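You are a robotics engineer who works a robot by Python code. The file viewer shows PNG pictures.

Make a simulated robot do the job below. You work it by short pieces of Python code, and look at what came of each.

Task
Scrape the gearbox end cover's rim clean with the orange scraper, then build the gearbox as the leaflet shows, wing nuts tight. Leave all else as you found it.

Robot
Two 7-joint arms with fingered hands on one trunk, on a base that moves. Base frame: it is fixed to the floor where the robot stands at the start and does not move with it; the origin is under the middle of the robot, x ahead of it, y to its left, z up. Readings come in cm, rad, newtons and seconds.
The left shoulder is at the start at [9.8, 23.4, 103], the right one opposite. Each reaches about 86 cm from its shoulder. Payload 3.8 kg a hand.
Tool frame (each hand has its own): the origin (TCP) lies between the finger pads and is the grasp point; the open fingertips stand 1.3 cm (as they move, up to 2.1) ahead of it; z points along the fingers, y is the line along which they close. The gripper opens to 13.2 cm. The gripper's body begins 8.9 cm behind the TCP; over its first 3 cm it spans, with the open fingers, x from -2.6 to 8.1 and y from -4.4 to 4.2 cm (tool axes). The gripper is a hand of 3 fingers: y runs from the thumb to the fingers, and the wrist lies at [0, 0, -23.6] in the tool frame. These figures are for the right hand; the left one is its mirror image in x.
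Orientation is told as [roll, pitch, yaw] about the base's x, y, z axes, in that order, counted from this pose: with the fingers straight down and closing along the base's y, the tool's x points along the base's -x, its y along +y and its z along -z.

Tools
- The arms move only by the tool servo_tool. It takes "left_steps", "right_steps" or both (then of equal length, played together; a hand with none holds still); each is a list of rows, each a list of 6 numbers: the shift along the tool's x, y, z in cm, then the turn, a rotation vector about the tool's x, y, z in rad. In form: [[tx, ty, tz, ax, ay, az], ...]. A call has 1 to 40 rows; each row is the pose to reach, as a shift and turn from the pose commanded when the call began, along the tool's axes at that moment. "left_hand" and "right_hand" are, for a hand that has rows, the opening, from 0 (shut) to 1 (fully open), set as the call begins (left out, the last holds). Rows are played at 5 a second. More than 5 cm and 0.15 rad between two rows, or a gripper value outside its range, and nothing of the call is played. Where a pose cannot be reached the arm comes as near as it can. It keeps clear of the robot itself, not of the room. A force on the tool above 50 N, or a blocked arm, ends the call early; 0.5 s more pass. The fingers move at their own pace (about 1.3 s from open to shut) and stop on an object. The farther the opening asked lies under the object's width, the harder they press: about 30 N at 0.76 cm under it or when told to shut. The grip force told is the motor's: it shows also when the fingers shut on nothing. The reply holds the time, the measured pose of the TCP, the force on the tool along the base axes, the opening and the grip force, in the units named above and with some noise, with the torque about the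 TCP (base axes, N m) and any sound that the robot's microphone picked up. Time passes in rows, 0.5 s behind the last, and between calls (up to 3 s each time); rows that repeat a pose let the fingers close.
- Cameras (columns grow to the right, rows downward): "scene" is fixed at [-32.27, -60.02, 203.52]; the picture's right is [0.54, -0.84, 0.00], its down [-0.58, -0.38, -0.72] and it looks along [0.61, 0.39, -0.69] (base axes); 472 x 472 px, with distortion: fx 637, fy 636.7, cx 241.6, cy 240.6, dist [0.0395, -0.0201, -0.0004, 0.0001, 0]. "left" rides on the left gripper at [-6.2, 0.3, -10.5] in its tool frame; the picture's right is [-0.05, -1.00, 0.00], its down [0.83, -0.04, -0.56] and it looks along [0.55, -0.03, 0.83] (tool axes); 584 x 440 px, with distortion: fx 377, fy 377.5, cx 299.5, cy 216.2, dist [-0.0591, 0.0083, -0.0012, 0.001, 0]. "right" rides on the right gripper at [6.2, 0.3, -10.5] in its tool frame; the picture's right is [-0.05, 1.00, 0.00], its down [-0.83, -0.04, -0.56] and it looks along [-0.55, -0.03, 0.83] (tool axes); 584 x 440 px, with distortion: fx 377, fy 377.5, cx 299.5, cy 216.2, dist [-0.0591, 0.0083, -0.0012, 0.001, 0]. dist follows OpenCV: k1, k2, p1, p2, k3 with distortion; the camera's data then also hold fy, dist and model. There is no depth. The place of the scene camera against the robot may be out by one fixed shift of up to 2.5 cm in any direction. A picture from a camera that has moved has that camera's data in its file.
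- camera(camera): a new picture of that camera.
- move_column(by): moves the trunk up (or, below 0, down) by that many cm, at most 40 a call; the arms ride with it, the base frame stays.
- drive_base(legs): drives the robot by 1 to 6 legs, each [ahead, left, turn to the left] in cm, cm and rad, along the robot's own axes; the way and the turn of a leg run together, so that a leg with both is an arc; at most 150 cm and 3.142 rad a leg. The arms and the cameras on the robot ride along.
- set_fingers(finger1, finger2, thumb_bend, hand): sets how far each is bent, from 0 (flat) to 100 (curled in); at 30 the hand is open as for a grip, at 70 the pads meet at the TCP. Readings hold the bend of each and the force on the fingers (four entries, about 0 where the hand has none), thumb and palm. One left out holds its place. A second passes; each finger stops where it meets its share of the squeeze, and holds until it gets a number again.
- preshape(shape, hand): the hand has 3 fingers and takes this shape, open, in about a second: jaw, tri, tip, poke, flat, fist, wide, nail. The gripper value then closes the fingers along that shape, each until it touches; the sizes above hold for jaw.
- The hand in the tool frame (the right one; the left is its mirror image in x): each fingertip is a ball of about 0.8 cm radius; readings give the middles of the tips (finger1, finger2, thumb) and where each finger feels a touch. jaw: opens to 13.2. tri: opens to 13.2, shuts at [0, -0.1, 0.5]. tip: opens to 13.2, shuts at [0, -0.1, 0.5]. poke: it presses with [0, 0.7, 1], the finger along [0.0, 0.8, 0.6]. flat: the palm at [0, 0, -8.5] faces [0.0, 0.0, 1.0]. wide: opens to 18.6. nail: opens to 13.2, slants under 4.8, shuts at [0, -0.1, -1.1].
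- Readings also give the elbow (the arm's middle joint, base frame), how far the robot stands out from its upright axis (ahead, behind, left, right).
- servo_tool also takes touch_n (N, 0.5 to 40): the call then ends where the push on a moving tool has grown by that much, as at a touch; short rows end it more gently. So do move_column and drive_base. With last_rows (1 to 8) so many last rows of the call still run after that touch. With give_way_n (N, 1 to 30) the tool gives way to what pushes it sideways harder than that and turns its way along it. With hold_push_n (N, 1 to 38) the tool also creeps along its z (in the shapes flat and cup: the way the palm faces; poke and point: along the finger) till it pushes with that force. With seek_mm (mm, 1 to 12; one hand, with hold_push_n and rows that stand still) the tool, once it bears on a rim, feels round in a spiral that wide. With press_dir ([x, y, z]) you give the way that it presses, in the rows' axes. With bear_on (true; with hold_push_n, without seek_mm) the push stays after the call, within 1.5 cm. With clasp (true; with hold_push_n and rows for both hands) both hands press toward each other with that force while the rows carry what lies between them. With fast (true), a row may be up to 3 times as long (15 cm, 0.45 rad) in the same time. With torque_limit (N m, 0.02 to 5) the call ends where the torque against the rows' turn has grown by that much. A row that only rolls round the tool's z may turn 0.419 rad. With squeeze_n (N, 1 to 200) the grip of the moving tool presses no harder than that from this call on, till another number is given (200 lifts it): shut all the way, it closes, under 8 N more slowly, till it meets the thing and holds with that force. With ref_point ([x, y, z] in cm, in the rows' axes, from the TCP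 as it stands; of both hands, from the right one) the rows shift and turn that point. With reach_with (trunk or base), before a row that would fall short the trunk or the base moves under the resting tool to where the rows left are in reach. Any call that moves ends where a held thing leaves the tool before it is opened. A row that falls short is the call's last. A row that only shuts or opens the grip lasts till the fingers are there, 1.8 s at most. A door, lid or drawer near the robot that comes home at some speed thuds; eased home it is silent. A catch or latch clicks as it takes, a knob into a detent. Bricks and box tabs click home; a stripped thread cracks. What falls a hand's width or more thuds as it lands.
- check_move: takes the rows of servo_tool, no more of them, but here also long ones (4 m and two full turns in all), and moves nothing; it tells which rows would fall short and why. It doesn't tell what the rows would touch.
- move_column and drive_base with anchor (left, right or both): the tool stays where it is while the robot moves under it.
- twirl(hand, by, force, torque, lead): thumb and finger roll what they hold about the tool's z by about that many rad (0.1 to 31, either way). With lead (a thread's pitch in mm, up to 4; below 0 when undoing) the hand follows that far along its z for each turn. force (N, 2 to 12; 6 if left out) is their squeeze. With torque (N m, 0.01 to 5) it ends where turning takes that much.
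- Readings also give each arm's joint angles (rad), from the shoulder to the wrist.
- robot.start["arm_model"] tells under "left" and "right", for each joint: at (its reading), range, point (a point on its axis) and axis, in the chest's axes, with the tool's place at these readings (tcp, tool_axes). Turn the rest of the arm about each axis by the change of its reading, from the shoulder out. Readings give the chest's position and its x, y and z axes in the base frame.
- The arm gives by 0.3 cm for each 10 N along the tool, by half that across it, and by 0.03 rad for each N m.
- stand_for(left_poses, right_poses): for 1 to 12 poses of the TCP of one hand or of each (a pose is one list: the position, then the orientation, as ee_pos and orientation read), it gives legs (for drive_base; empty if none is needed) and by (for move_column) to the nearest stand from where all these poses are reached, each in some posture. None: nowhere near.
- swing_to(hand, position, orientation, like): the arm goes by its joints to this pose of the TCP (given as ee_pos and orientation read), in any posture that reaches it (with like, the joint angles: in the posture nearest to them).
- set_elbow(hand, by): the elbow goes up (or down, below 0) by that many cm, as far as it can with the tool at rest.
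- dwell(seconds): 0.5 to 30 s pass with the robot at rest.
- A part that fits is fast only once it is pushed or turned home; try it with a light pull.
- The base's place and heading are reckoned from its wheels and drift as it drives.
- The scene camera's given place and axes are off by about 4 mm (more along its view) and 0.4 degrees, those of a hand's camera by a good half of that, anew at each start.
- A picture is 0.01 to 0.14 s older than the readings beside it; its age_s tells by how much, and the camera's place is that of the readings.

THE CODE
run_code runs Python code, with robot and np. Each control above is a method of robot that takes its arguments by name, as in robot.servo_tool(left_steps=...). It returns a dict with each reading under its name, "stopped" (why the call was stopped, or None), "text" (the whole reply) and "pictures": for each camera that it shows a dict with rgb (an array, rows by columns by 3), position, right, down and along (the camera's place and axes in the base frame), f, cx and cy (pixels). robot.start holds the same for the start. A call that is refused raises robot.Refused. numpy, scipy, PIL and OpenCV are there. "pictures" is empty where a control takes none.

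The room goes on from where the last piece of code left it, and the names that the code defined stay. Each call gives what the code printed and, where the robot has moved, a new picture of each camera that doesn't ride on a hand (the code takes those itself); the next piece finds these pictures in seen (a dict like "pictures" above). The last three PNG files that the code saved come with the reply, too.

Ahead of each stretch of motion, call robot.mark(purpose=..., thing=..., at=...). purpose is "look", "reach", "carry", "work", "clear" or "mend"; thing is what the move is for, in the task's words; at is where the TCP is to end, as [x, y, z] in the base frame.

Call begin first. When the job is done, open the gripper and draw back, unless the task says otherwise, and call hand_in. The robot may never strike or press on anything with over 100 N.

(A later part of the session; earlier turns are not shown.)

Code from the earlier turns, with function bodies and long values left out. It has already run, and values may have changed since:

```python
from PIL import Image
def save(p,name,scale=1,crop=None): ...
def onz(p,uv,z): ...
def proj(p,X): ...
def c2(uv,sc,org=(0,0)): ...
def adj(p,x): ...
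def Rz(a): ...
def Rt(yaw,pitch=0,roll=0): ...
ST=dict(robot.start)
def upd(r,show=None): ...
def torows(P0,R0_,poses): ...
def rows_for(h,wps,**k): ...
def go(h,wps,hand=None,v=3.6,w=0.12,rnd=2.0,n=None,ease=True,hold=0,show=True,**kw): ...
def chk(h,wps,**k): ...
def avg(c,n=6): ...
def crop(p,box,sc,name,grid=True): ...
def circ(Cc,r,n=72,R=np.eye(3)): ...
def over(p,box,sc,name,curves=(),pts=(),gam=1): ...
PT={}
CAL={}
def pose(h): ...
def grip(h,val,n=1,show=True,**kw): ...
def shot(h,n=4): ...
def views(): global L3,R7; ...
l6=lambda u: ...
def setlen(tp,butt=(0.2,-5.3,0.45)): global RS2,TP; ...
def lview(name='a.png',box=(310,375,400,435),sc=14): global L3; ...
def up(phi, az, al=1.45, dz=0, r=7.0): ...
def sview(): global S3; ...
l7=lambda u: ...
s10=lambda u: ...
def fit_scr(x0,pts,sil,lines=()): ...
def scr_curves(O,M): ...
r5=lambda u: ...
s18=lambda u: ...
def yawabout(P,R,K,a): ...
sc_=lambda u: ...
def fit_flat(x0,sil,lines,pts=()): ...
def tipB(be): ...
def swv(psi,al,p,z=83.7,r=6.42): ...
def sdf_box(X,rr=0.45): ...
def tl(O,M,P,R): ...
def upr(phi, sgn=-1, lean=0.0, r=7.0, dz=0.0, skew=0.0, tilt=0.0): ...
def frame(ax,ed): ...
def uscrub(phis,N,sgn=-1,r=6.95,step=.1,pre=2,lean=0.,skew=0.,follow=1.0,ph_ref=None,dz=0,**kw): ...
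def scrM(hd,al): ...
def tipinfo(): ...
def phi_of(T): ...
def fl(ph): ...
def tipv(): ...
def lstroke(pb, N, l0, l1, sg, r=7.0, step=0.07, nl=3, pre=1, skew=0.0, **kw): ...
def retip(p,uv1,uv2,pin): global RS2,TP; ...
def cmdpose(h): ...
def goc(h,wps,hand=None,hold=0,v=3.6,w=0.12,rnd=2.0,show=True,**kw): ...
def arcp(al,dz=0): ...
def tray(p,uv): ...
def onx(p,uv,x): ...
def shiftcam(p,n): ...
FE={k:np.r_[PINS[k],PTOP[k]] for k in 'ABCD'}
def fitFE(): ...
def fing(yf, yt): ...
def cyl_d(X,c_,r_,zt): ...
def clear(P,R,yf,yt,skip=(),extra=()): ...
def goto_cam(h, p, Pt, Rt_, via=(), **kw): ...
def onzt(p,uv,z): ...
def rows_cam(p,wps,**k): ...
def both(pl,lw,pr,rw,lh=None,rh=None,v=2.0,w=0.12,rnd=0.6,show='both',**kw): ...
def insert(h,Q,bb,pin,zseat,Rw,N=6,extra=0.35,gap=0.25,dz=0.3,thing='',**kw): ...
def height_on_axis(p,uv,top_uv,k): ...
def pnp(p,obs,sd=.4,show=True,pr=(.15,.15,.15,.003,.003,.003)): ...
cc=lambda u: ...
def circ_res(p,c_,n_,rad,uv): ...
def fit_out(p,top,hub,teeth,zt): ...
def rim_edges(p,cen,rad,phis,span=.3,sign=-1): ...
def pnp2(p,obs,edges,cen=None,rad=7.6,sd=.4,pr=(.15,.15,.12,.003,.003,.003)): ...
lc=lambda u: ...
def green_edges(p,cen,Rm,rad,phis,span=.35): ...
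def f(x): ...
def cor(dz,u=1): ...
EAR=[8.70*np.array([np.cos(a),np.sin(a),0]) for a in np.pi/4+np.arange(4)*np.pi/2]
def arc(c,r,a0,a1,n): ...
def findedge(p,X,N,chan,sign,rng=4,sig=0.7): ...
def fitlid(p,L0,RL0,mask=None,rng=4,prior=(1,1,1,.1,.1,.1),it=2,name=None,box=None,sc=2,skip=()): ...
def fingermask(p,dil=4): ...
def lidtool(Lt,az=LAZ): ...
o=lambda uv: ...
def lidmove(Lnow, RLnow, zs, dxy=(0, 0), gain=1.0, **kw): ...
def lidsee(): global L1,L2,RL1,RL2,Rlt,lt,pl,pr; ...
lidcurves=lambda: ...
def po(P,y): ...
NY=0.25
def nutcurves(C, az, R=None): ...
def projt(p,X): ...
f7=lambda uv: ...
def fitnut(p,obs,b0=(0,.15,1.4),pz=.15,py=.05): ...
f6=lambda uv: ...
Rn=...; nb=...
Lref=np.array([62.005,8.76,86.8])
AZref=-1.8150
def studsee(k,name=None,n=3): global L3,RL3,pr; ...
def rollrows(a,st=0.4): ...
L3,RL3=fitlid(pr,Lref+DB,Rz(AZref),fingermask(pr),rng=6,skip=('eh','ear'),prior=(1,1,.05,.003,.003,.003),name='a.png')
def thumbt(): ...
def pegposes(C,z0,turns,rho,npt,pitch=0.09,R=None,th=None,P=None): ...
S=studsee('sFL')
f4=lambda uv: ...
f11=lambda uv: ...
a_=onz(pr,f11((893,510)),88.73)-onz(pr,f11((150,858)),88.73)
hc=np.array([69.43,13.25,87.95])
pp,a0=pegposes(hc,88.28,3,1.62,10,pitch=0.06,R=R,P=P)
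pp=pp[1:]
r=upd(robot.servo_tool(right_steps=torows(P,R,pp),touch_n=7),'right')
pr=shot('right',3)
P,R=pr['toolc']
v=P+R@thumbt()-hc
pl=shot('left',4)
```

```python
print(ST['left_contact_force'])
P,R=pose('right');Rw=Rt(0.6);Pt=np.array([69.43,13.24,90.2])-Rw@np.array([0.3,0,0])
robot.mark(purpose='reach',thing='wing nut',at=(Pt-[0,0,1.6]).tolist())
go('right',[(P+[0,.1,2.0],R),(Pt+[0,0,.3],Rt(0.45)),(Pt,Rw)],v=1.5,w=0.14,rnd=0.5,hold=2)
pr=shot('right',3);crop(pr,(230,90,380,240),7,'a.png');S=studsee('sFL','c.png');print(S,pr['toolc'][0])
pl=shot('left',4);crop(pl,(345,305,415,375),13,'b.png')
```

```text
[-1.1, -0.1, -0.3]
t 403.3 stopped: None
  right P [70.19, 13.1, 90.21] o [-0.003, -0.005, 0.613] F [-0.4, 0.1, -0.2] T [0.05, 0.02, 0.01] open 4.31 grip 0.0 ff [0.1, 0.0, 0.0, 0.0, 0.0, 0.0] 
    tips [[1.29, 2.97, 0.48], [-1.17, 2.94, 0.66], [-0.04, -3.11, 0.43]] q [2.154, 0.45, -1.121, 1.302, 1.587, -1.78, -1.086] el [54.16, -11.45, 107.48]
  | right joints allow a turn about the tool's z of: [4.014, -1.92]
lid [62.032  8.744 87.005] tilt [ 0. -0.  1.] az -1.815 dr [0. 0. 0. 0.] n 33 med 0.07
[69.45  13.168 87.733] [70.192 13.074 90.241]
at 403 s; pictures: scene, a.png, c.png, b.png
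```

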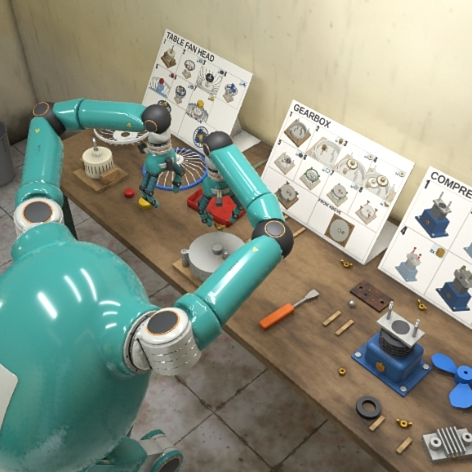

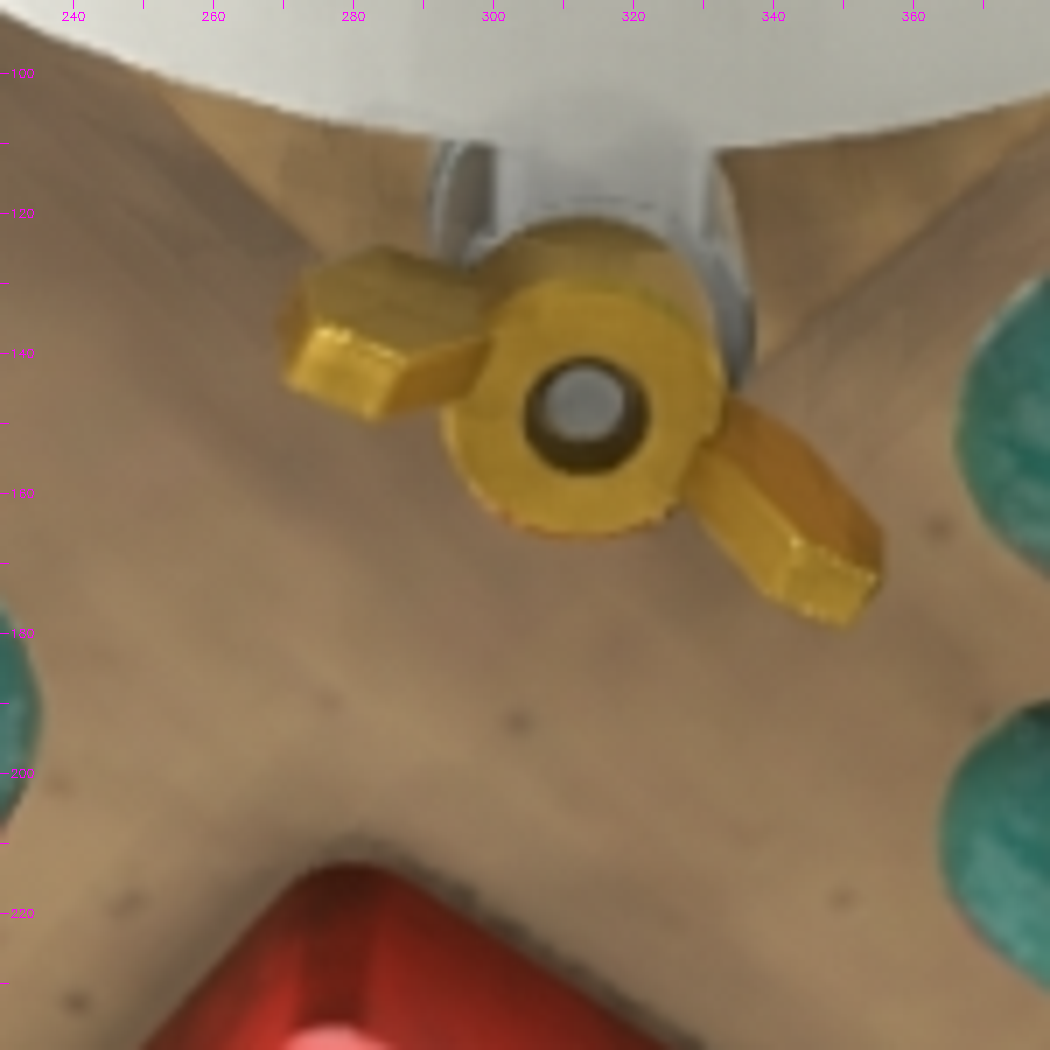

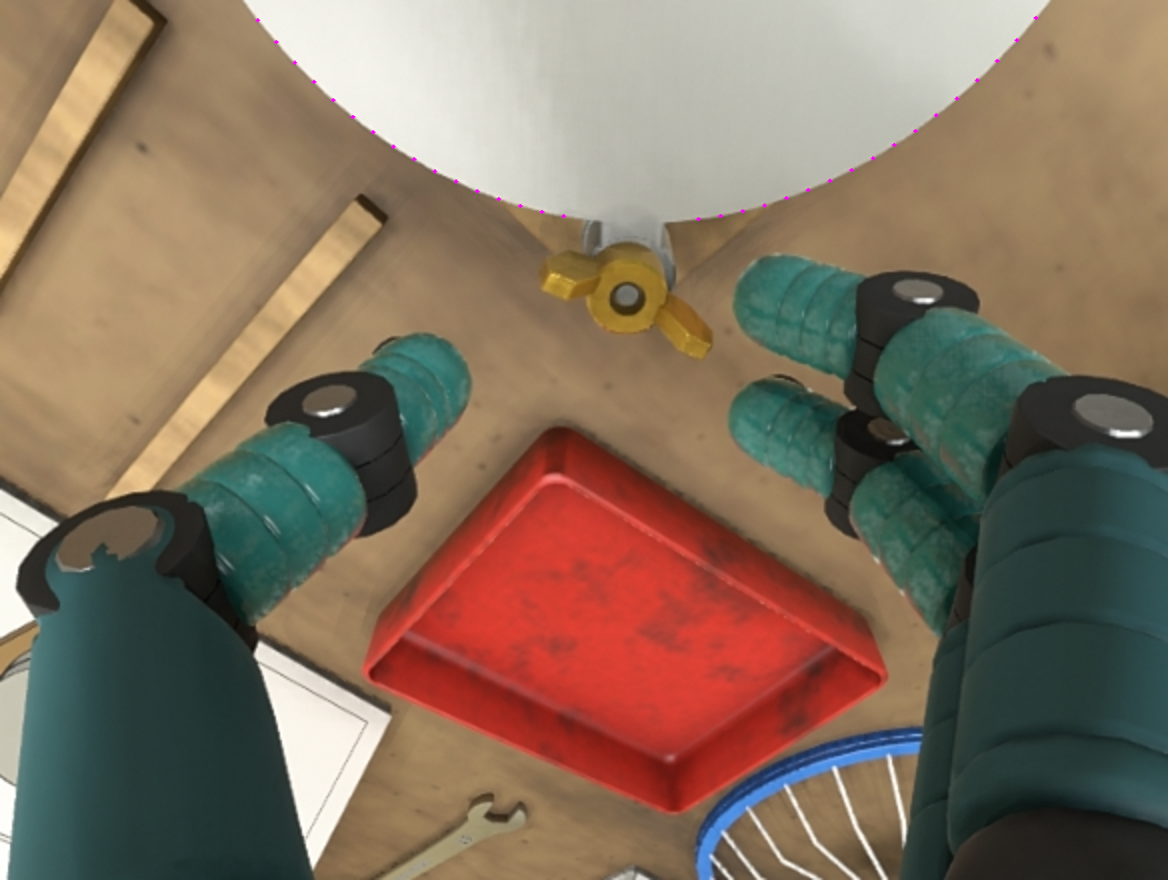

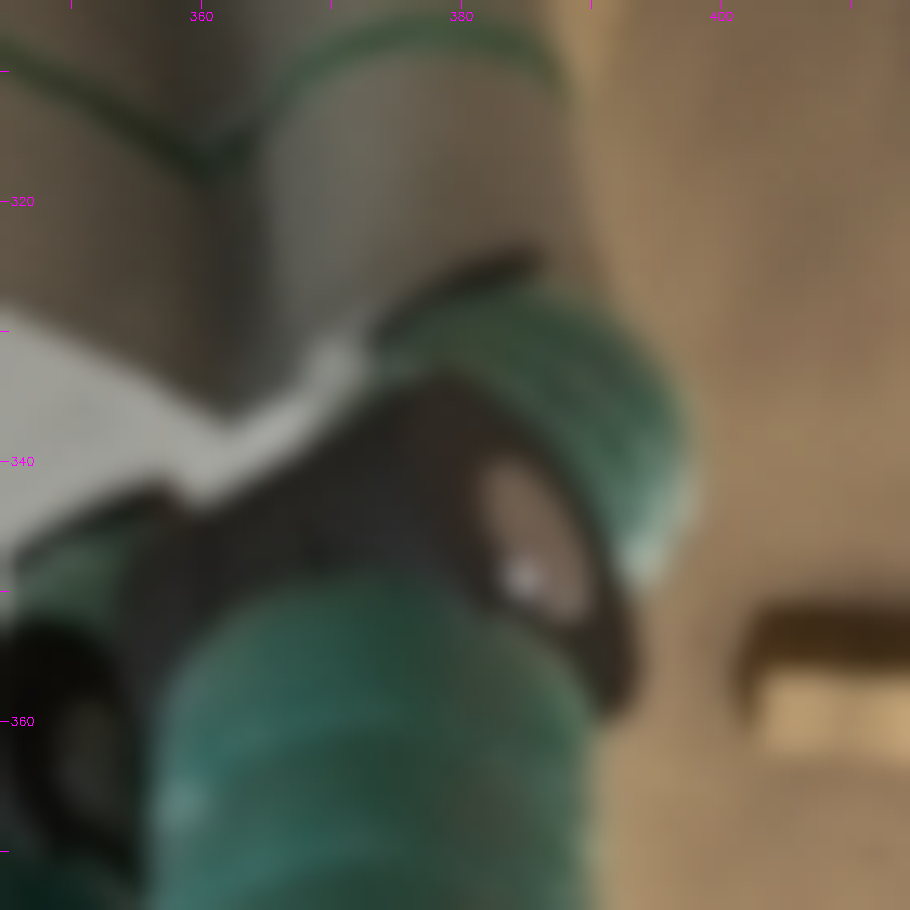

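```python
def nutsee(p,hole,w1,w2,zb):
    hc=onz(p,hole,zb+.85);a_=onz(p,w1,zb+1.63)-onz(p,w2,zb+1.63);az=np.arctan2(a_[1],a_[0]);print('nut',hc.round(3),'az',round(az,3),'span',np.linalg.norm(a_).round(3));return hc,az
g=lambda uv:c2(uv,7,(230,90))
hc,az=nutsee(pr,g((586,415)),g((821,582)),g((343,373)),86.95)
PEG=np.array([0.6,-0.04,0])
Rw=Rt(az-np.pi/2+0.436);Pt=np.r_[hc[:2],88.58]-Rw@PEG
robot.mark(purpose='reach',thing='wing nut',at=Pt.tolist())
goto_cam('right',pr,Pt,Rw,via=[(Pt+[0,0,1.0],Rw)],v=0.8,hold=1,hand=0.24,rnd=.3,touch_n=4)
pr=shot('right',3);crop(pr,(220,90,390,260),6,'a.png');print(pr['toolc'][0],Pt)
```

```text
nut [69.562 13.228 87.8  ] az 1.693 span 2.699
t 404.8 stopped: None
  right P [70.03, 13.79, 88.49] o [-0.003, -0.001, 0.559] F [0.1, 0.2, -0.2] T [0.03, -0.02, 0.0] open 3.1 grip 0.1 ff [0.0, 0.0, 0.0, 0.1, 0.1, 0.0] 
    tips [[1.15, 2.3, 0.48], [-1.2, 2.38, 0.54], [0.01, -2.39, 0.4]] q [2.129, 0.431, -1.134, 1.307, 1.567, -1.761, -1.021] el [54.34, -11.13, 106.67]
  | right joints allow a turn about the tool's z of: [4.014, -1.92]
[69.945 13.744 88.508] [70.05  13.579 88.58 ]
at 405 s; pictures: scene, a.png
```

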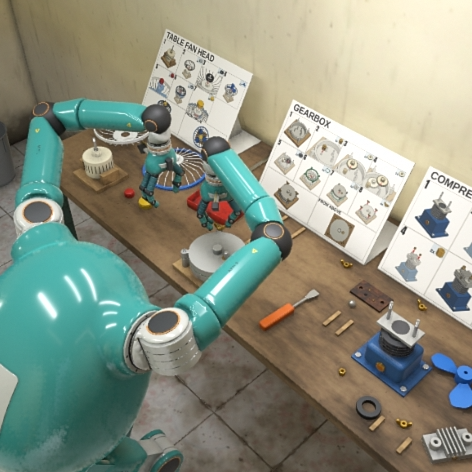

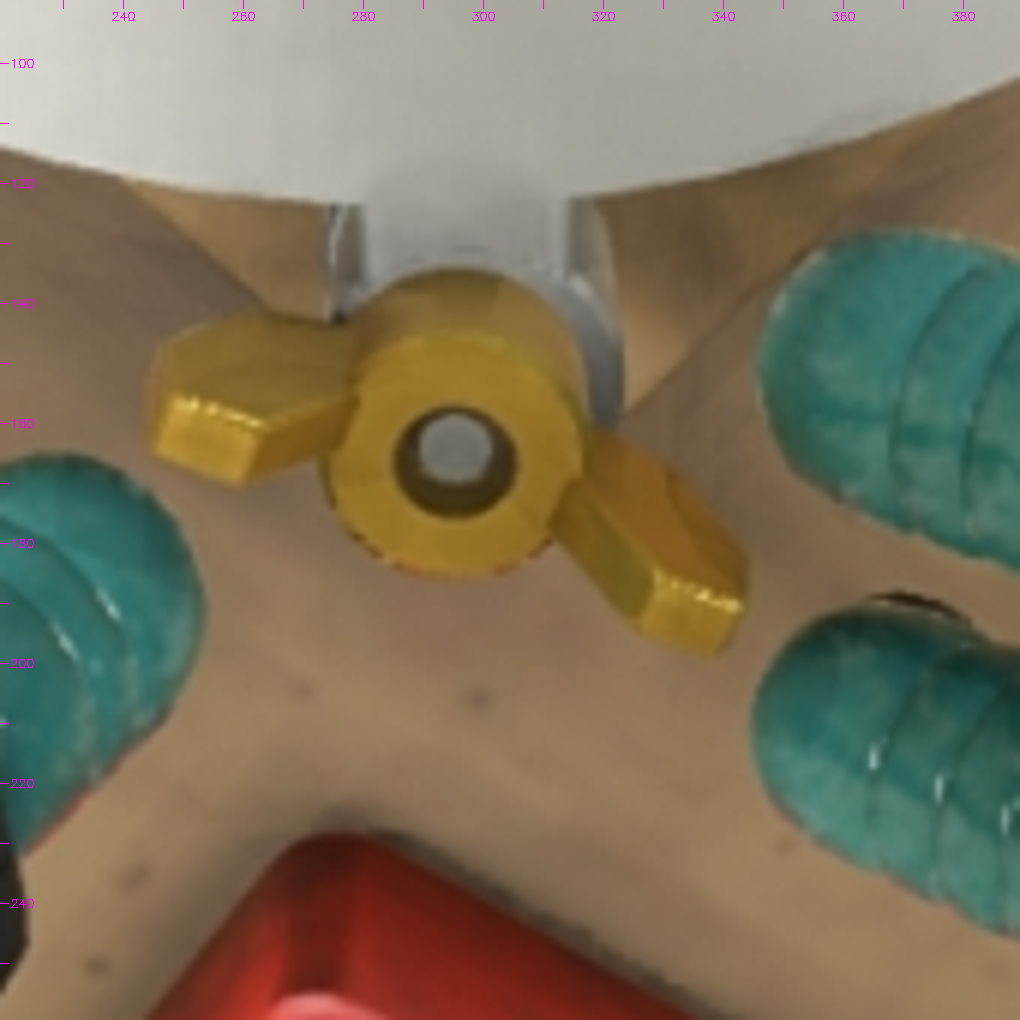

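```python
g=lambda uv:c2(uv,6,(220,90))
hc,az=nutsee(pr,g((455,463)),g((689,616)),g((208,441)),86.93)
P,R=pr['toolc'];d=R.T@(hc-P)-PEG;d[2]=-0.05;print(d)
rows=[list(d*.8)+[0,0,0]]*3+[list(d*.8)+[0,0,.05*i] for i in range(1,31)]
robot.mark(purpose='work',thing='wing nut',at=P.tolist())
r=upd(robot.servo_tool(right_steps=[[float(x) for x in r_] for r_ in rows],right_hand=0.087,ref_point=PEG.tolist(),torque_limit=0.25),'right')
pr=shot('right',3);crop(pr,(220,90,390,260),6,'a.png');print(pr['toolc'][0]);print([l for l in r['text'].split('\n') if 'sound' in l.lower() or 'hear' in l.lower() or 'touch' in l])
```

```text
nut [69.529 13.311 87.78 ] az 1.692 span 2.717
[-0.017 -0.103 -0.05 ]
t 408.4 stopped: stopped in row 11 (right hand): the torque grew by the amount asked; the commanded pose is now the measured one
  right P [69.97, 13.47, 88.57] o [0.001, 0.009, 0.269] F [-1.4, 1.7, 0.1] T [-0.01, -0.07, 0.07] open 1.12 grip 1.4 ff [0.0, 0.1, 0.1, 0.0, 0.0, 0.0] 
    tips [[1.13, 1.3, 0.47], [-1.19, 1.33, 0.47], [-0.02, -1.4, 0.33]] q [2.154, 0.445, -1.152, 1.3, 1.597, -1.756, -0.738] el [54.11, -11.08, 106.82]
  | right joints allow a turn about the tool's z of: [3.665, -2.269]
  | stopped in row 11 (right hand): the torque grew by the amount asked; the commanded pose is now the measured one
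[69.994 13.437 88.602]
[]
at 408 s; pictures: scene, a.png
```

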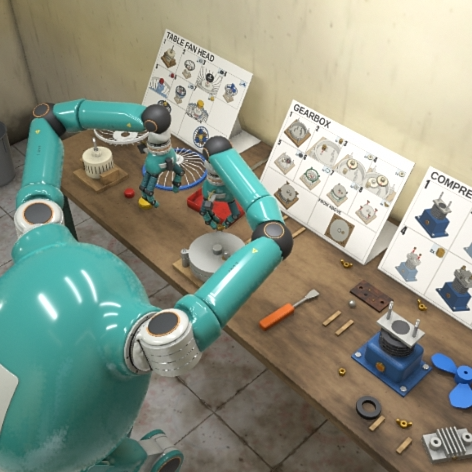

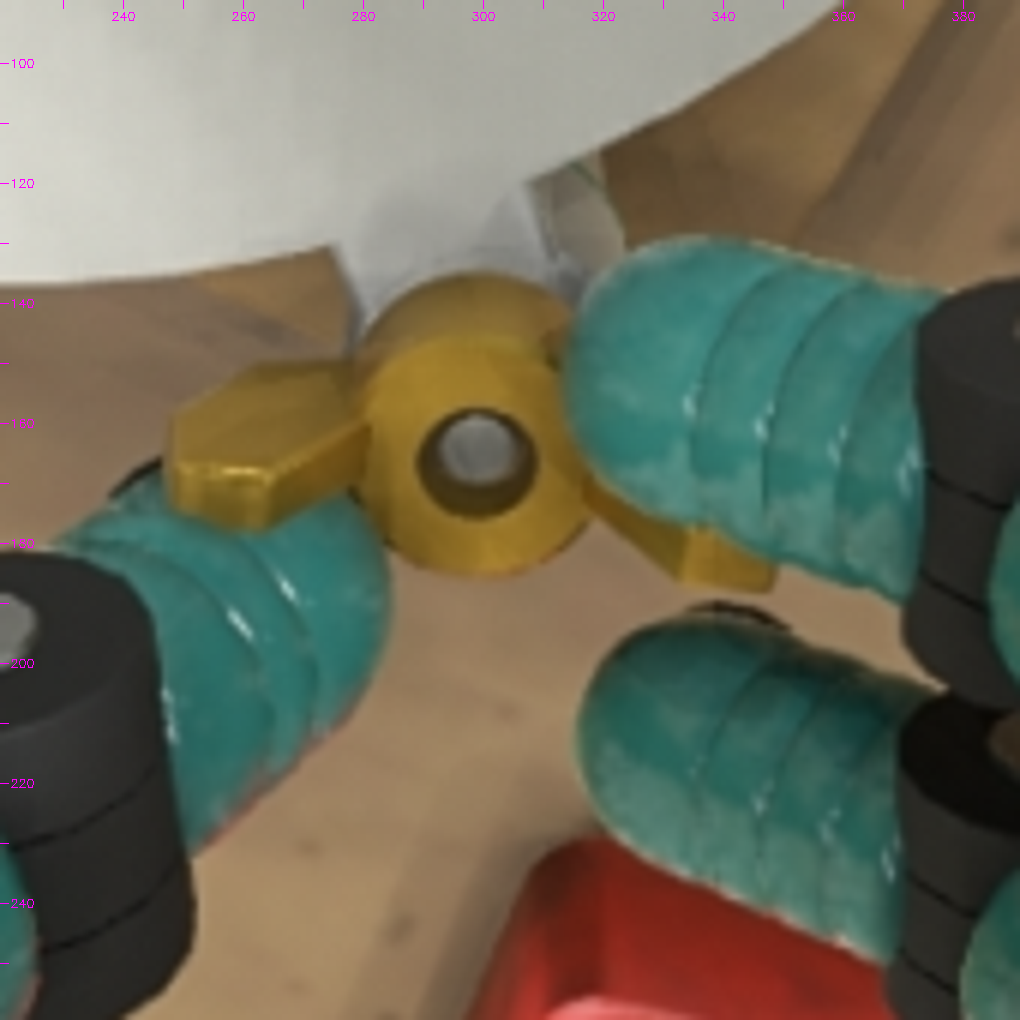

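```python
hc,az=nutsee(pr,g((477,463)),g((730,560)),g((223,498)),86.93)
pl=shot('left',6);crop(pl,(345,305,415,375),13,'b.png')
ps=adj(avg('scene',8),CAL['scene']); crop(ps,(190,200,260,270),13,'c.png')
print(r['text'])
```

```text
nut [69.486 13.271 87.78 ] az 1.652 span 2.707
time: 408.4
left_ee_pos: [66.8, 29.09, 93.84]
left_orientation: [0.013, 0.005, 1.331]
left_contact_force: [-1.2, 0.4, 0.6]
left_torque: [0.02, -0.01, 0.0]
left_opening: 5.96
left_finger_force: 0.0
left_shape: jaw
left_bend: [52.0, 52.0, 52.0]
left_finger forces: [0.0, 0.1, 0.1, 0.0, 0.0, 0.1]
left_fingertips: [[-1.23, 3.79, 0.49], [1.19, 3.71, 0.63], [-0.01, -3.85, 0.41]]
left_joint angles: [2.114, 1.447, -1.171, 2.033, -1.22, 1.714, 1.103]
left_elbow: [57.64, 57.04, 112.16]
right_ee_pos: [69.97, 13.47, 88.57]
right_orientation: [0.001, 0.009, 0.269]
right_contact_force: [-1.4, 1.7, 0.1]
right_torque: [-0.01, -0.07, 0.07]
right_opening: 1.12
right_finger_force: 1.4
right_shape: jaw
right_bend: [67.0, 67.0, 66.0]
right_finger forces: [0.0, 0.1, 0.1, 0.0, 0.0, 0.0]
right_fingertips: [[1.13, 1.3, 0.47], [-1.19, 1.33, 0.47], [-0.02, -1.4, 0.33]]
right_joint angles: [2.154, 0.445, -1.152, 1.3, 1.597, -1.756, -0.738]
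right_elbow: [54.11, -11.08, 106.82]
right joints allow a turn about the tool's z of: [3.665, -2.269]
trunk travel left (down, up): [-33.4, 14.8]
robot x, y, heading: [18.19, 17.44, -0.23]
stands out: [56.0, 28.1, 54.2, 30.1]
chest position: [22.95, 16.3, 103.38]
chest axes: [[0.8408, -0.1964, -0.5045], [0.2275, 0.9738, 0.0001], [0.4913, -0.1148, 0.8634]]
stopped in row 11 (right hand): the torque grew by the amount asked; the commanded pose is now the measured one
at 408 s; pictures: b.png, c.png
```

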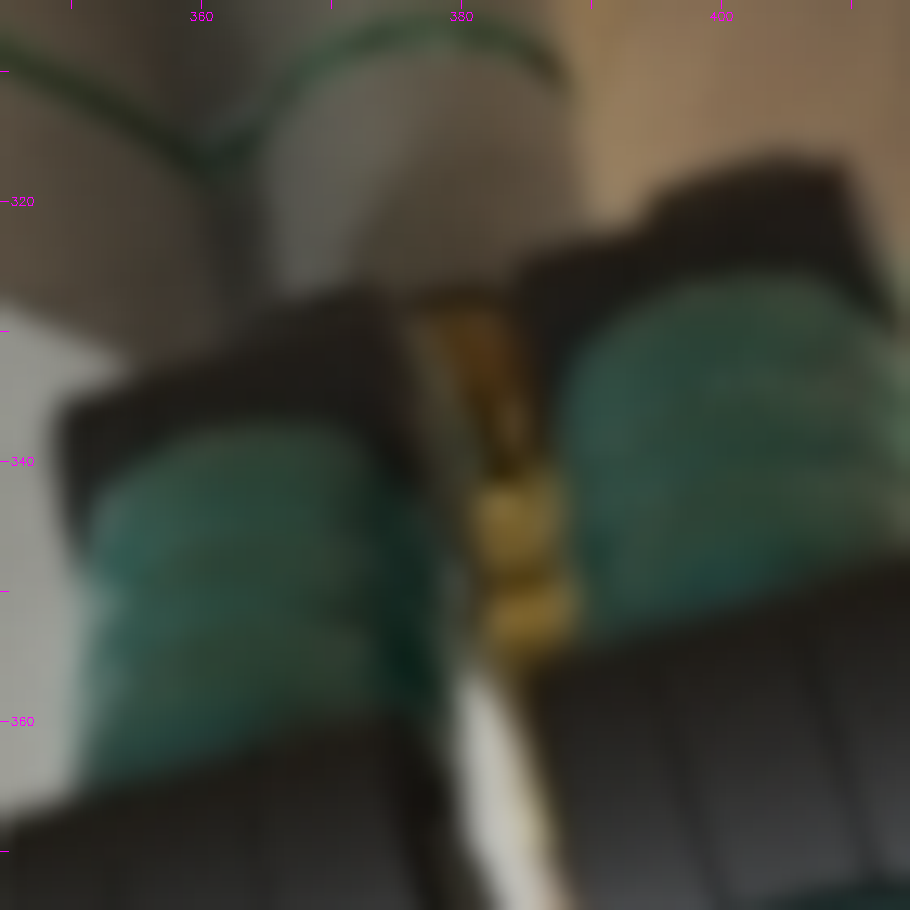

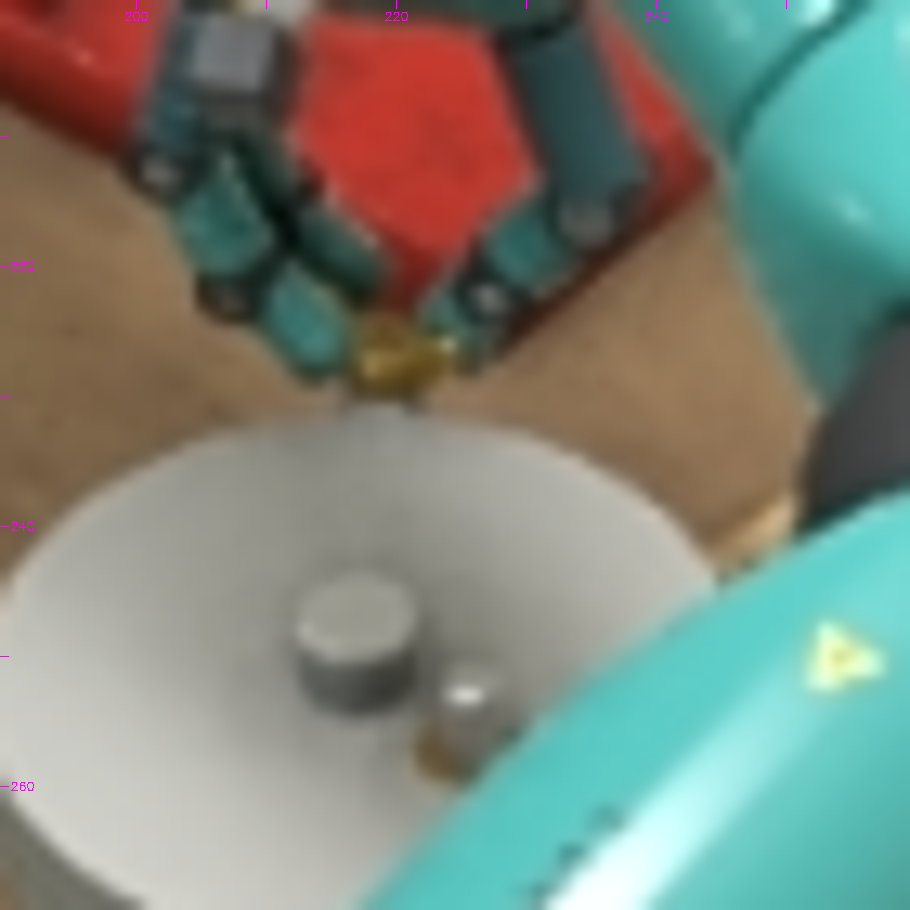

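```python
rows=[[0,0,0,0,0,.03*i] for i in range(1,26)]
r=upd(robot.servo_tool(right_steps=rows,ref_point=PEG.tolist(),torque_limit=0.38),'right')
pr=shot('right',3);crop(pr,(220,90,390,260),6,'a.png');print(pr['toolc'][0]);print(r['text'][-300:])
```

```text
t 409.3 stopped: stopped in row 2 (right hand): the torque grew by the amount asked; the commanded pose is now the measured one
  right P [69.97, 13.49, 88.55] o [0.001, 0.007, 0.252] F [-0.8, 0.5, -0.7] T [0.0, 0.01, 0.06] open 1.17 grip 1.1 ff [0.0, 0.0, 0.0, 0.1, 0.1, 0.0] 
    tips [[1.17, 1.34, 0.53], [-1.19, 1.33, 0.47], [-0.02, -1.4, 0.33]] q [2.152, 0.443, -1.15, 1.299, 1.597, -1.758, -0.723] el [54.11, -11.08, 106.82]
  | right joints allow a turn about the tool's z of: [3.665, -2.269]
  | stopped in row 2 (right hand): the torque grew by the amount asked; the commanded pose is now the measured one
[69.984 13.41  88.543]
18.19, 17.44, -0.23]
stands out: [56.0, 28.1, 54.2, 30.1]
chest position: [22.96, 16.3, 103.38]
chest axes: [[0.8407, -0.1964, -0.5046], [0.2275, 0.9738, 0.0001], [0.4913, -0.1149, 0.8634]]
stopped in row 2 (right hand): the torque grew by the amount asked; the commanded pose is now the measured one
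at 409 s; pictures: scene, a.png
```

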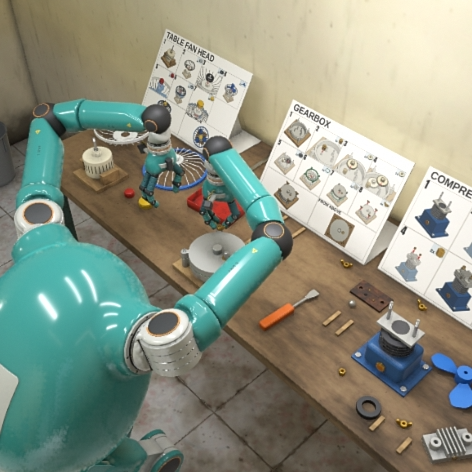

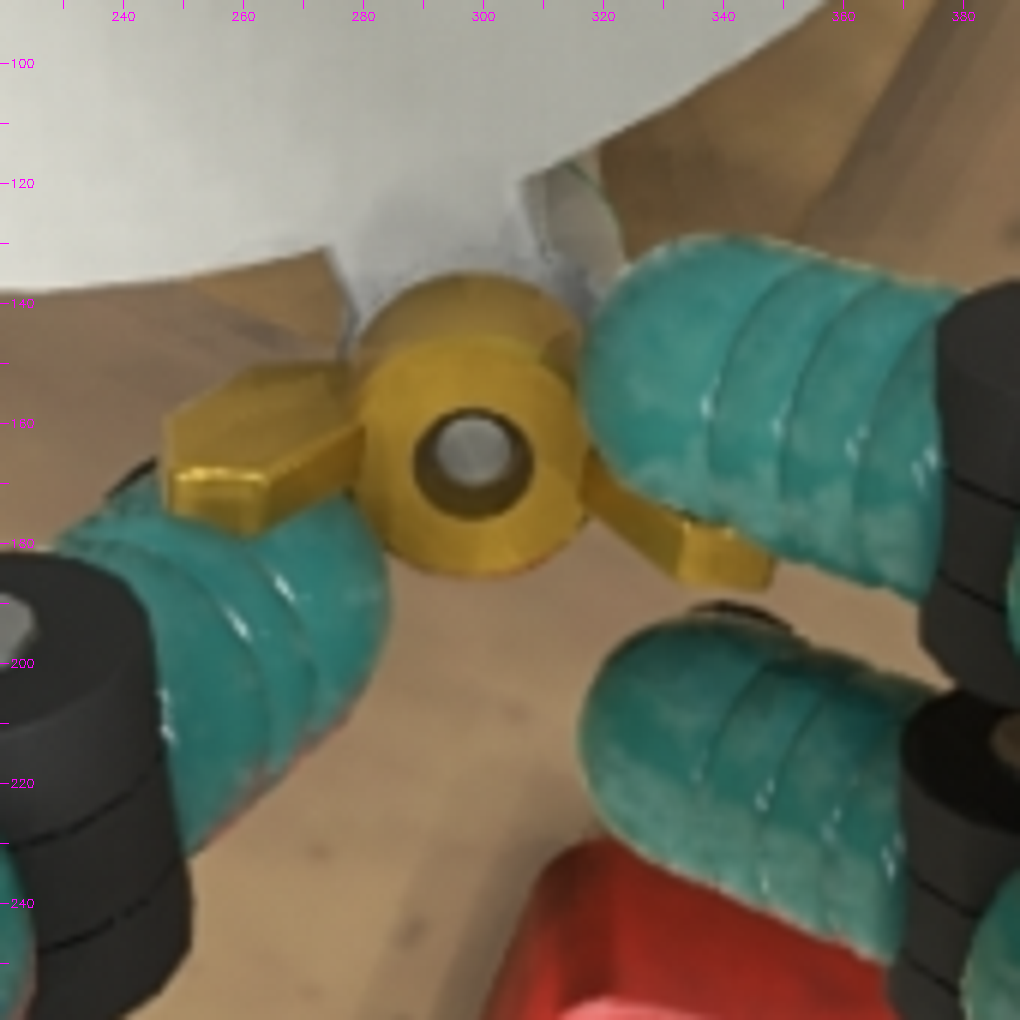

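```python
ps=adj(avg('scene',10),CAL['scene'])
ims=[]
for k in('W2','W3','W4'):
    u=np.round(proj(ps,PT[k]).ravel()).astype(int);box=(u[0]-13,u[1]-13,u[0]+13,u[1]+13);crop(ps,box,16,'t.png',grid=False);ims.append(np.array(Image.open('t.png')));print(k,box)
Image.fromarray(np.concatenate(ims,1)).save('a.png')
g5=lambda uv:c2(uv,5,(290,240))
for n,uv,z in(('base NL',(308,582),80.5),('base NR',(570,783),80.5),('base FR',(708,642),80.5),('head NL',(435,407),96),('head NR',(604,533),96),('head FR',(673,467),96),('studL',(506,312),100),('studR',(638,403),100),('ring',(393,830),81),('st1',(437,915),80.6),('st2',(570,1026),80.6),('head',(670,985),82),('edge',(0,700),80),('edge',(560,1140),80),('leafC',(442,141),80),('leafC2',(905,445),80),('leafG',(372,123),80)):
    print(n,onz(ps,g5(uv),z).round(1))
```

```text
W2 (np.int64(333), np.int64(251), np.int64(359), np.int64(277))
W3 (np.int64(409), np.int64(293), np.int64(435), np.int64(319))
W4 (np.int64(390), np.int64(410), np.int64(416), np.int64(436))
base NL [ 55.1 -33.5  80.5]
base NR [ 51.4 -47.9  80.5]
base FR [ 61.9 -50.4  80.5]
head NL [ 55.1 -37.5  96. ]
head NR [ 52.7 -46.1  96. ]
head FR [ 57.5 -47.3  96. ]
studL [ 58.2 -38.8 100. ]
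studR [ 56.5 -45.3 100. ]
ring [ 44.7 -42.4  81. ]
st1 [ 42.2 -45.6  80.6]
st2 [ 40.4 -52.3  80.6]
head [ 43.6 -55.2  82. ]
edge [ 42.  -24.4  80. ]
edge [ 35.9 -53.8  80. ]
leafC [ 85.4 -27.1  80. ]
leafC2 [ 78.4 -54.3  80. ]
leafG [ 84.6 -23.4  80. ]
at 409 s; pictures: t.png, a.png
```

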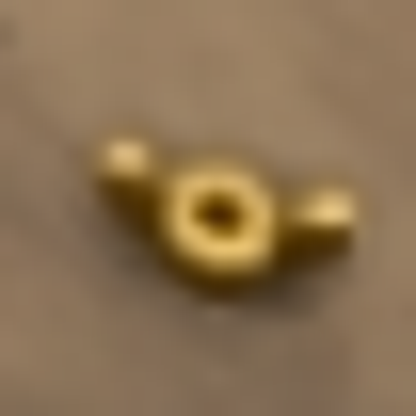

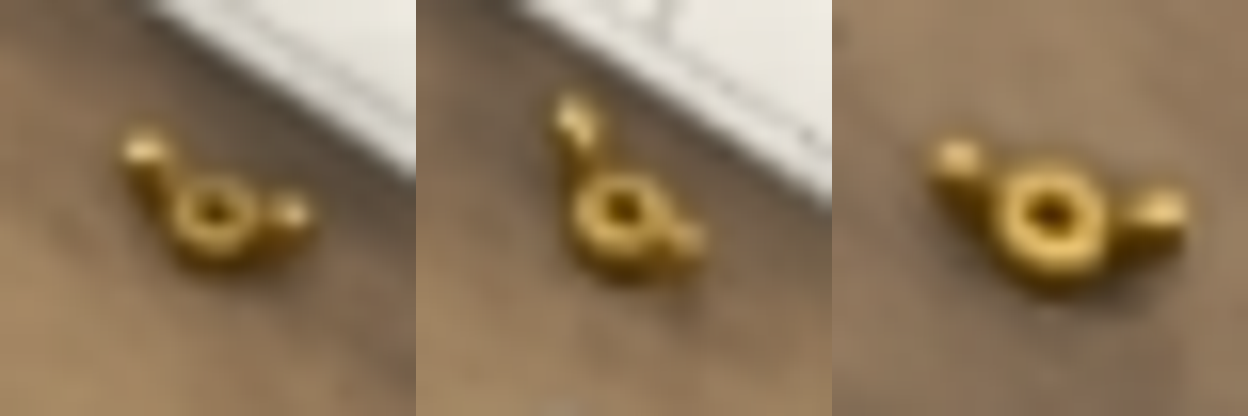

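```python
WAZ={}
for k,org,ox,(u1,u2,h) in(('W2',(333,251),0,((145,150),(293,213),(216,211))),('W3',(409,293),416,((574,115),(688,236),(621,208))),('W4',(390,410),832,((957,157),(1163,210),(1050,213)))):
    f=lambda uv:c2((uv[0]-ox,uv[1]),16,org)
    hc_,az_=nutsee(ps,f(h),f(u1),f(u2),80.0);WAZ[k]=az_
P,R=pose('right');Rp=Rt(WAZ['W4']);Pp=np.r_[PT['W4'][:2],81.45]-Rp@np.array([0,NY,0])
wps=[(P+[0,0,4],R),(np.array([60,-3,93.5]),Rt(.7)),(np.array([45,-30,92]),Rt(1.4)),(Pp+[-.5,2,6],Rp),(Pp+[0,0,2.2],Rp)]
chk('right',wps,v=4.2,w=.14,rnd=2)
chk('right',wps+[(Pp,Rp)],v=4.8,w=.14,rnd=2)
print(len(rows_for('right',wps,v=4.2,w=.14,rnd=2)))
```

```text
nut [ 81.382 -19.483  80.85 ] az 1.564 span 2.719
nut [ 78.191 -41.723  80.85 ] az 1.038 span 2.774
nut [ 45.001 -50.326  80.85 ] az 1.846 span 2.688
right hand would fall short: row 17, 18, 19, 20, 21 (row 17: joint 7 at its end (1 is at the shoulder); short by 2.6 cm and 0.07 rad; another posture of the arm reaches the last pose; with reach_with the robot looks for a place from which the rows are in reach)
right fingertips at the last pose, as now bent (base frame): [[43.9, -51.7, 83.2], [43.4, -49.4, 83.2], [46.3, -49.8, 83.3]]
right hand would fall short: row 15, 16, 17, 18, 19 (row 15: joint 7 at its end (1 is at the shoulder); short by 3.1 cm and 0.07 rad; another posture of the arm reaches the last pose; with reach_with the robot looks for a place from which the rows are in reach)
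right fingertips at the last pose, as now bent (base frame): [[43.9, -51.7, 81.0], [43.4, -49.4, 81.0], [46.3, -49.8, 81.1]]
21
at 409 s; pictures: scene
```

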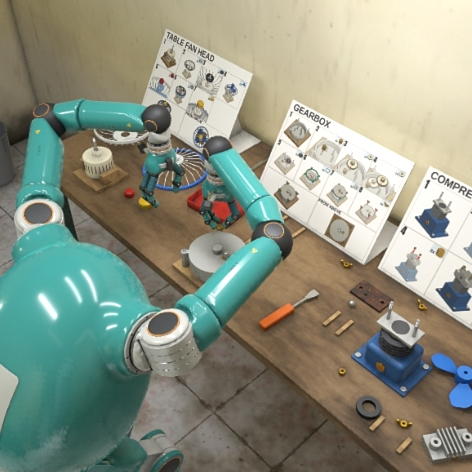

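```python
P,R=pose('right');Rp=Rt(WAZ['W4']-np.pi);Pp=np.r_[PT['W4'][:2],81.45]-Rp@np.array([0,NY,0])
wps=[(P+[0,0,4.5],R),(np.array([60,-3,93.5]),Rt(-.15)),(np.array([45,-30,92]),Rt(-.85)),(Pp+[-.5,2,6],Rp),(Pp+[0,0,2.2],Rp)]
chk('right',wps,v=4.2,w=.14,rnd=2)
robot.mark(purpose='clear',thing='wing nut',at=(P+[0,0,4.5]).tolist())
grip('right',0.2,n=1,show=False)
robot.mark(purpose='reach',thing='wing nut',at=Pp.tolist())
go('right',wps,v=4.2,w=.14,rnd=1.6,hold=2)
pr=shot('right',4);print(pr['toolc'][0],Pp)
over(pr,(230,100,370,240),7,'a.png',curves=nutcurves(np.r_[PT['W4'][:2],80],WAZ['W4']));save(pr,'r.png',2)
pl=shot('left',8);over(pl,(345,305,415,375),13,'b.png',curves=[circ(np.r_[FE['sFL'][:2],86.8],.74),circ(np.r_[FE['sFL'][:2],87.65],.74),circ(Lref+Rz(AZref)@EAR[1],.88)])
```

```text
every row is in reach
right fingertips at the last pose, as now bent (base frame): [[45.5, -48.8, 83.2], [46.1, -51.1, 83.2], [43.1, -50.7, 83.3]]
t 414.9 stopped: None
  right P [44.86, -50.41, 83.8] o [-0.001, -0.004, -1.296] F [0.0, -0.1, -0.4] T [-0.03, -0.03, 0.03] open 2.73 grip 0.0 ff [0.0, 0.1, 0.1, 0.0, 0.0, 0.0] 
    tips [[1.19, 2.2, 0.53], [-1.2, 2.13, 0.51], [0.07, -2.2, 0.42]] q [1.653, 2.028, -1.384, 1.546, 1.908, -1.354, -0.595] el [18.24, -38.46, 112.85]
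  | right joints allow a turn about the tool's z of: [3.491, -2.269]
[ 44.977 -50.416  83.812] [ 44.794 -50.426  81.45 ]
at 415 s; pictures: scene, a.png, r.png, b.png
```

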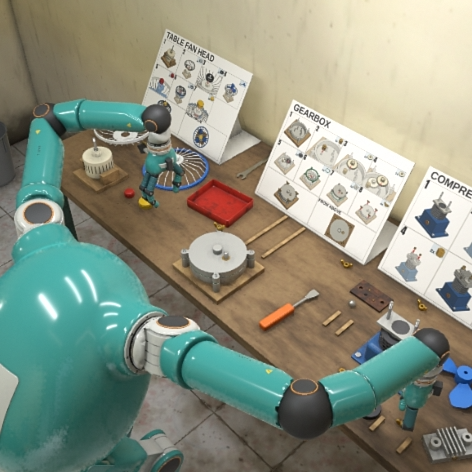

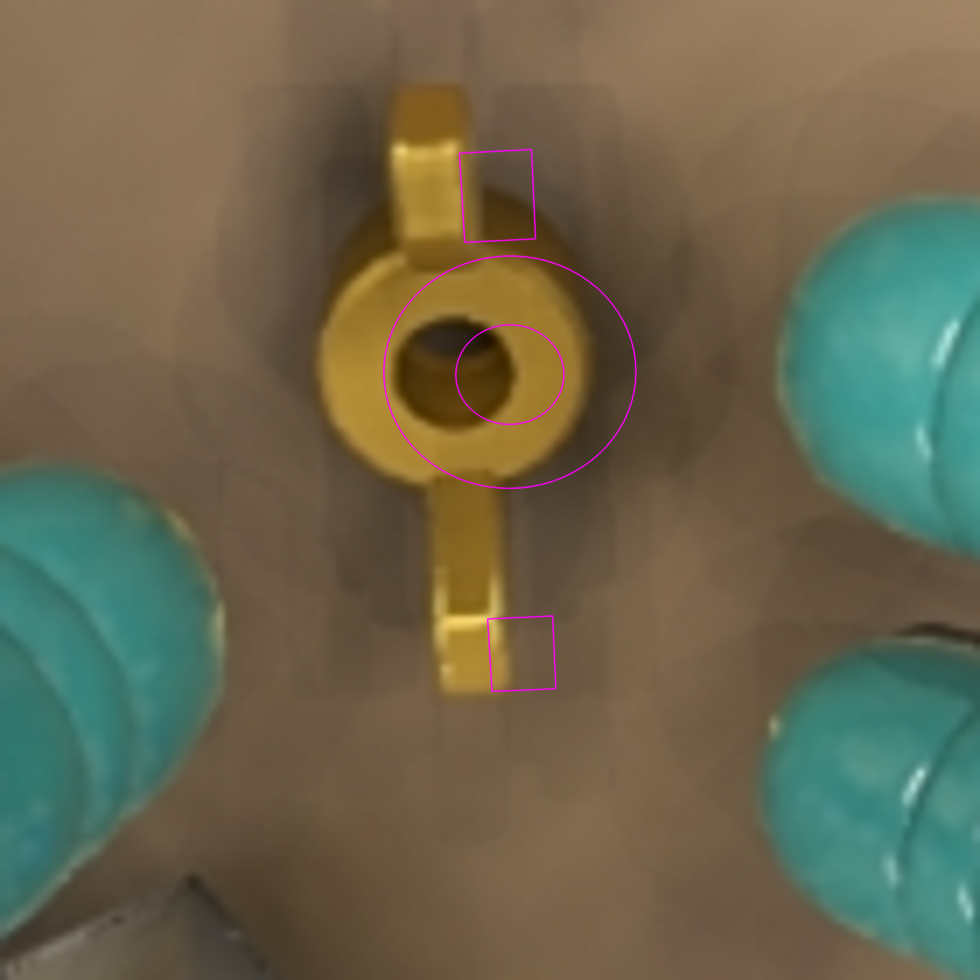

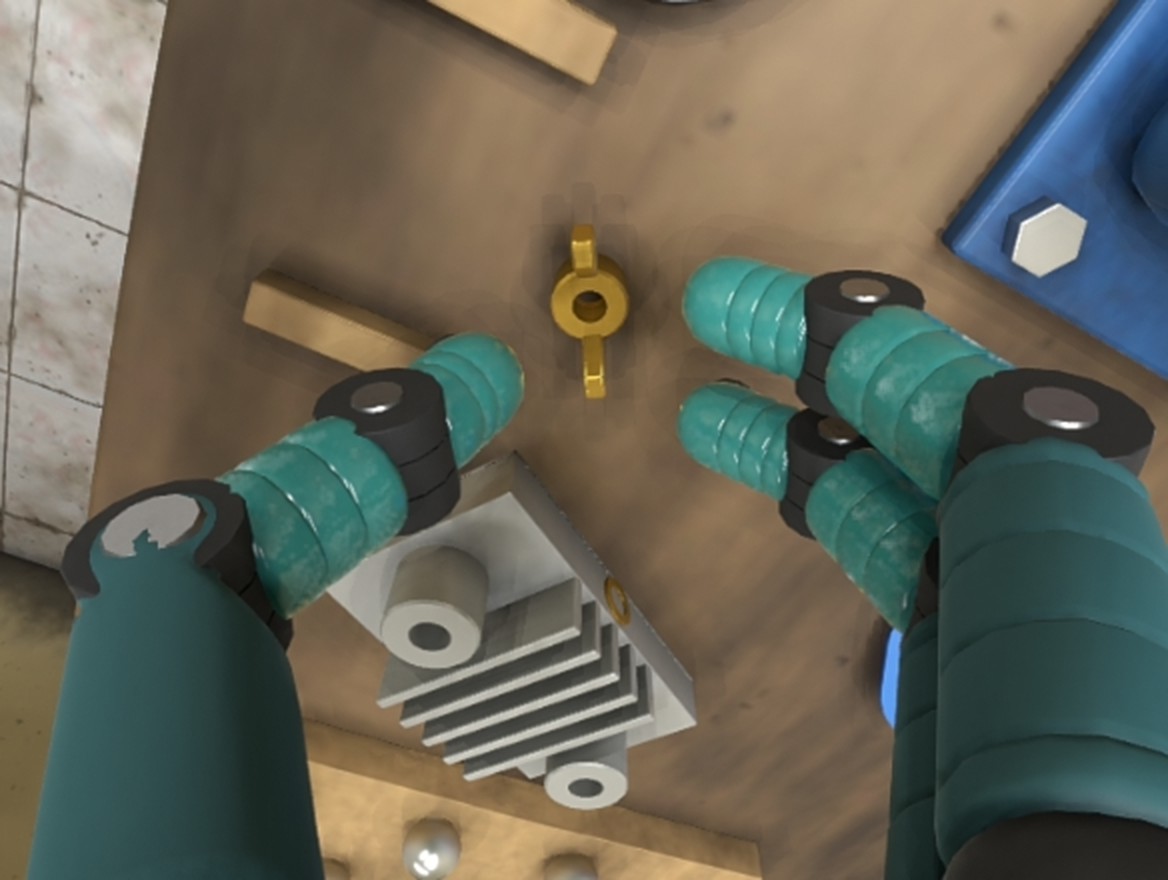

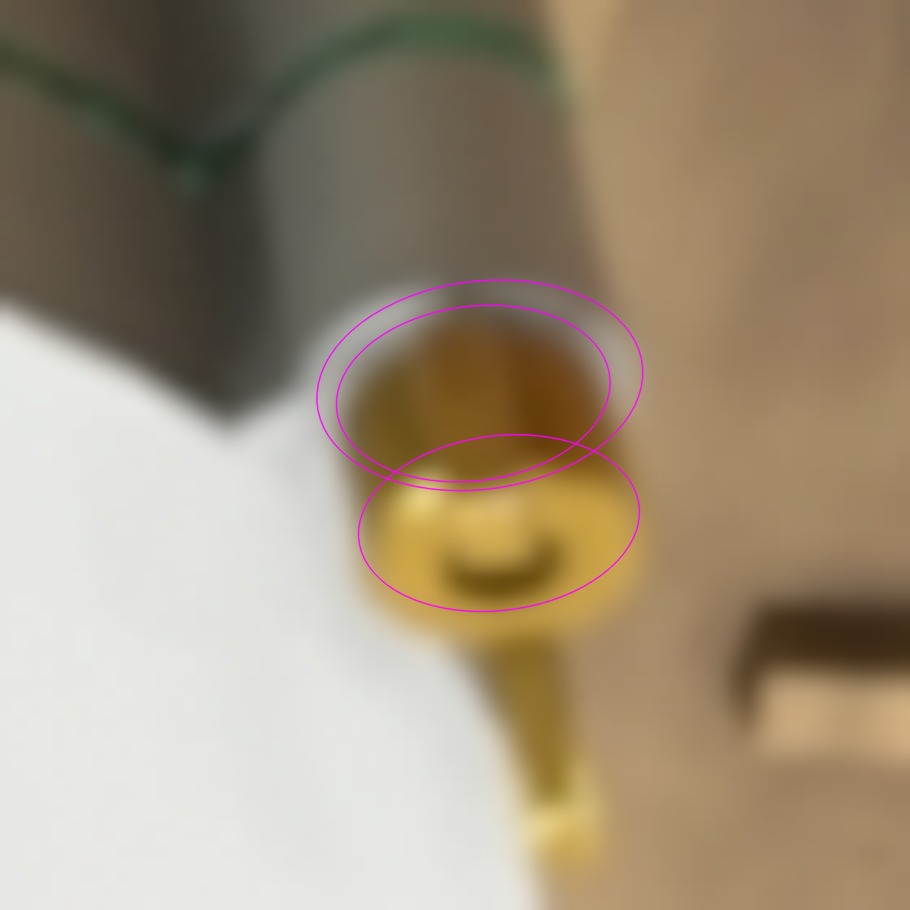

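```python
g=lambda uv:c2(uv,7,(230,100))
hc,az=nutsee(pr,g((456,373)),g((428,192)),g((472,655)),80.0)
def picknut(hc,psi,op=0.165):
    global pr
    Rp=Rt(psi);Pp=np.r_[hc[:2],81.3]-Rp@np.array([0,0.2,0])
    robot.mark(purpose='reach',thing='wing nut',at=Pp.tolist())
    goto_cam('right',pr,Pp,Rp,via=[(Pp+[0,0,1.2],Rp)],v=0.9,rnd=.3,touch_n=2.5,hand=op)
    grip('right',0.0,n=3,squeeze_n=8)
    pr=shot('right',4);P,R=pr['toolc'];print(P,Pp)
    over(pr,(230,110,370,270),6,'a.png',curves=nutcurves(P+R@nb,0,R@Rn))
picknut(hc,az-np.pi)
```

```text
nut [ 44.743 -50.413  80.85 ] az 1.872 span 2.704
t 416.8 stopped: stopped in row 5 (right hand): the force on the tool changed by as much as was asked; the commanded pose now lies on the row's line, as far along as the tool got
  right P [44.3, -50.63, 81.4] o [-0.002, 0.003, -1.276] F [0.0, 0.4, 0.8] T [0.0, 0.01, -0.01] open 2.13 grip 0.1 ff [0.0, 0.1, 0.0, 0.0, 0.4, 0.0] 
    tips [[1.26, 1.91, 0.57], [-1.19, 1.89, 0.42], [-0.1, -2.01, 0.36]] q [1.614, 2.025, -1.421, 1.555, 1.92, -1.283, -0.632] el [18.54, -38.46, 112.8]
  | right joints allow a turn about the tool's z of: [3.665, -2.269]
  | stopped in row 5 (right hand): the force on the tool changed by as much as was asked; the commanded pose now lies on the row's line, as far along as the tool got
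t 418.4 stopped: None
  right P [44.3, -50.63, 81.38] o [-0.002, 0.003, -1.276] F [-0.4, 0.4, 0.7] T [0.02, -0.03, 0.02] open 0.7 grip 5.7 ff [3.0, 2.6, 0.0, 0.1, 5.1, 0.1] 
    tips [[1.26, 1.3, 0.5], [-1.21, 0.97, 0.49], [-0.06, -1.14, 0.37]] q [1.614, 2.025, -1.421, 1.555, 1.922, -1.283, -0.632] el [18.54, -38.46, 112.8]
  | right joints allow a turn about the tool's z of: [3.665, -2.269]
[ 44.304 -50.609  81.429] [ 44.552 -50.473  81.3  ]
at 418 s; pictures: scene, a.png
```

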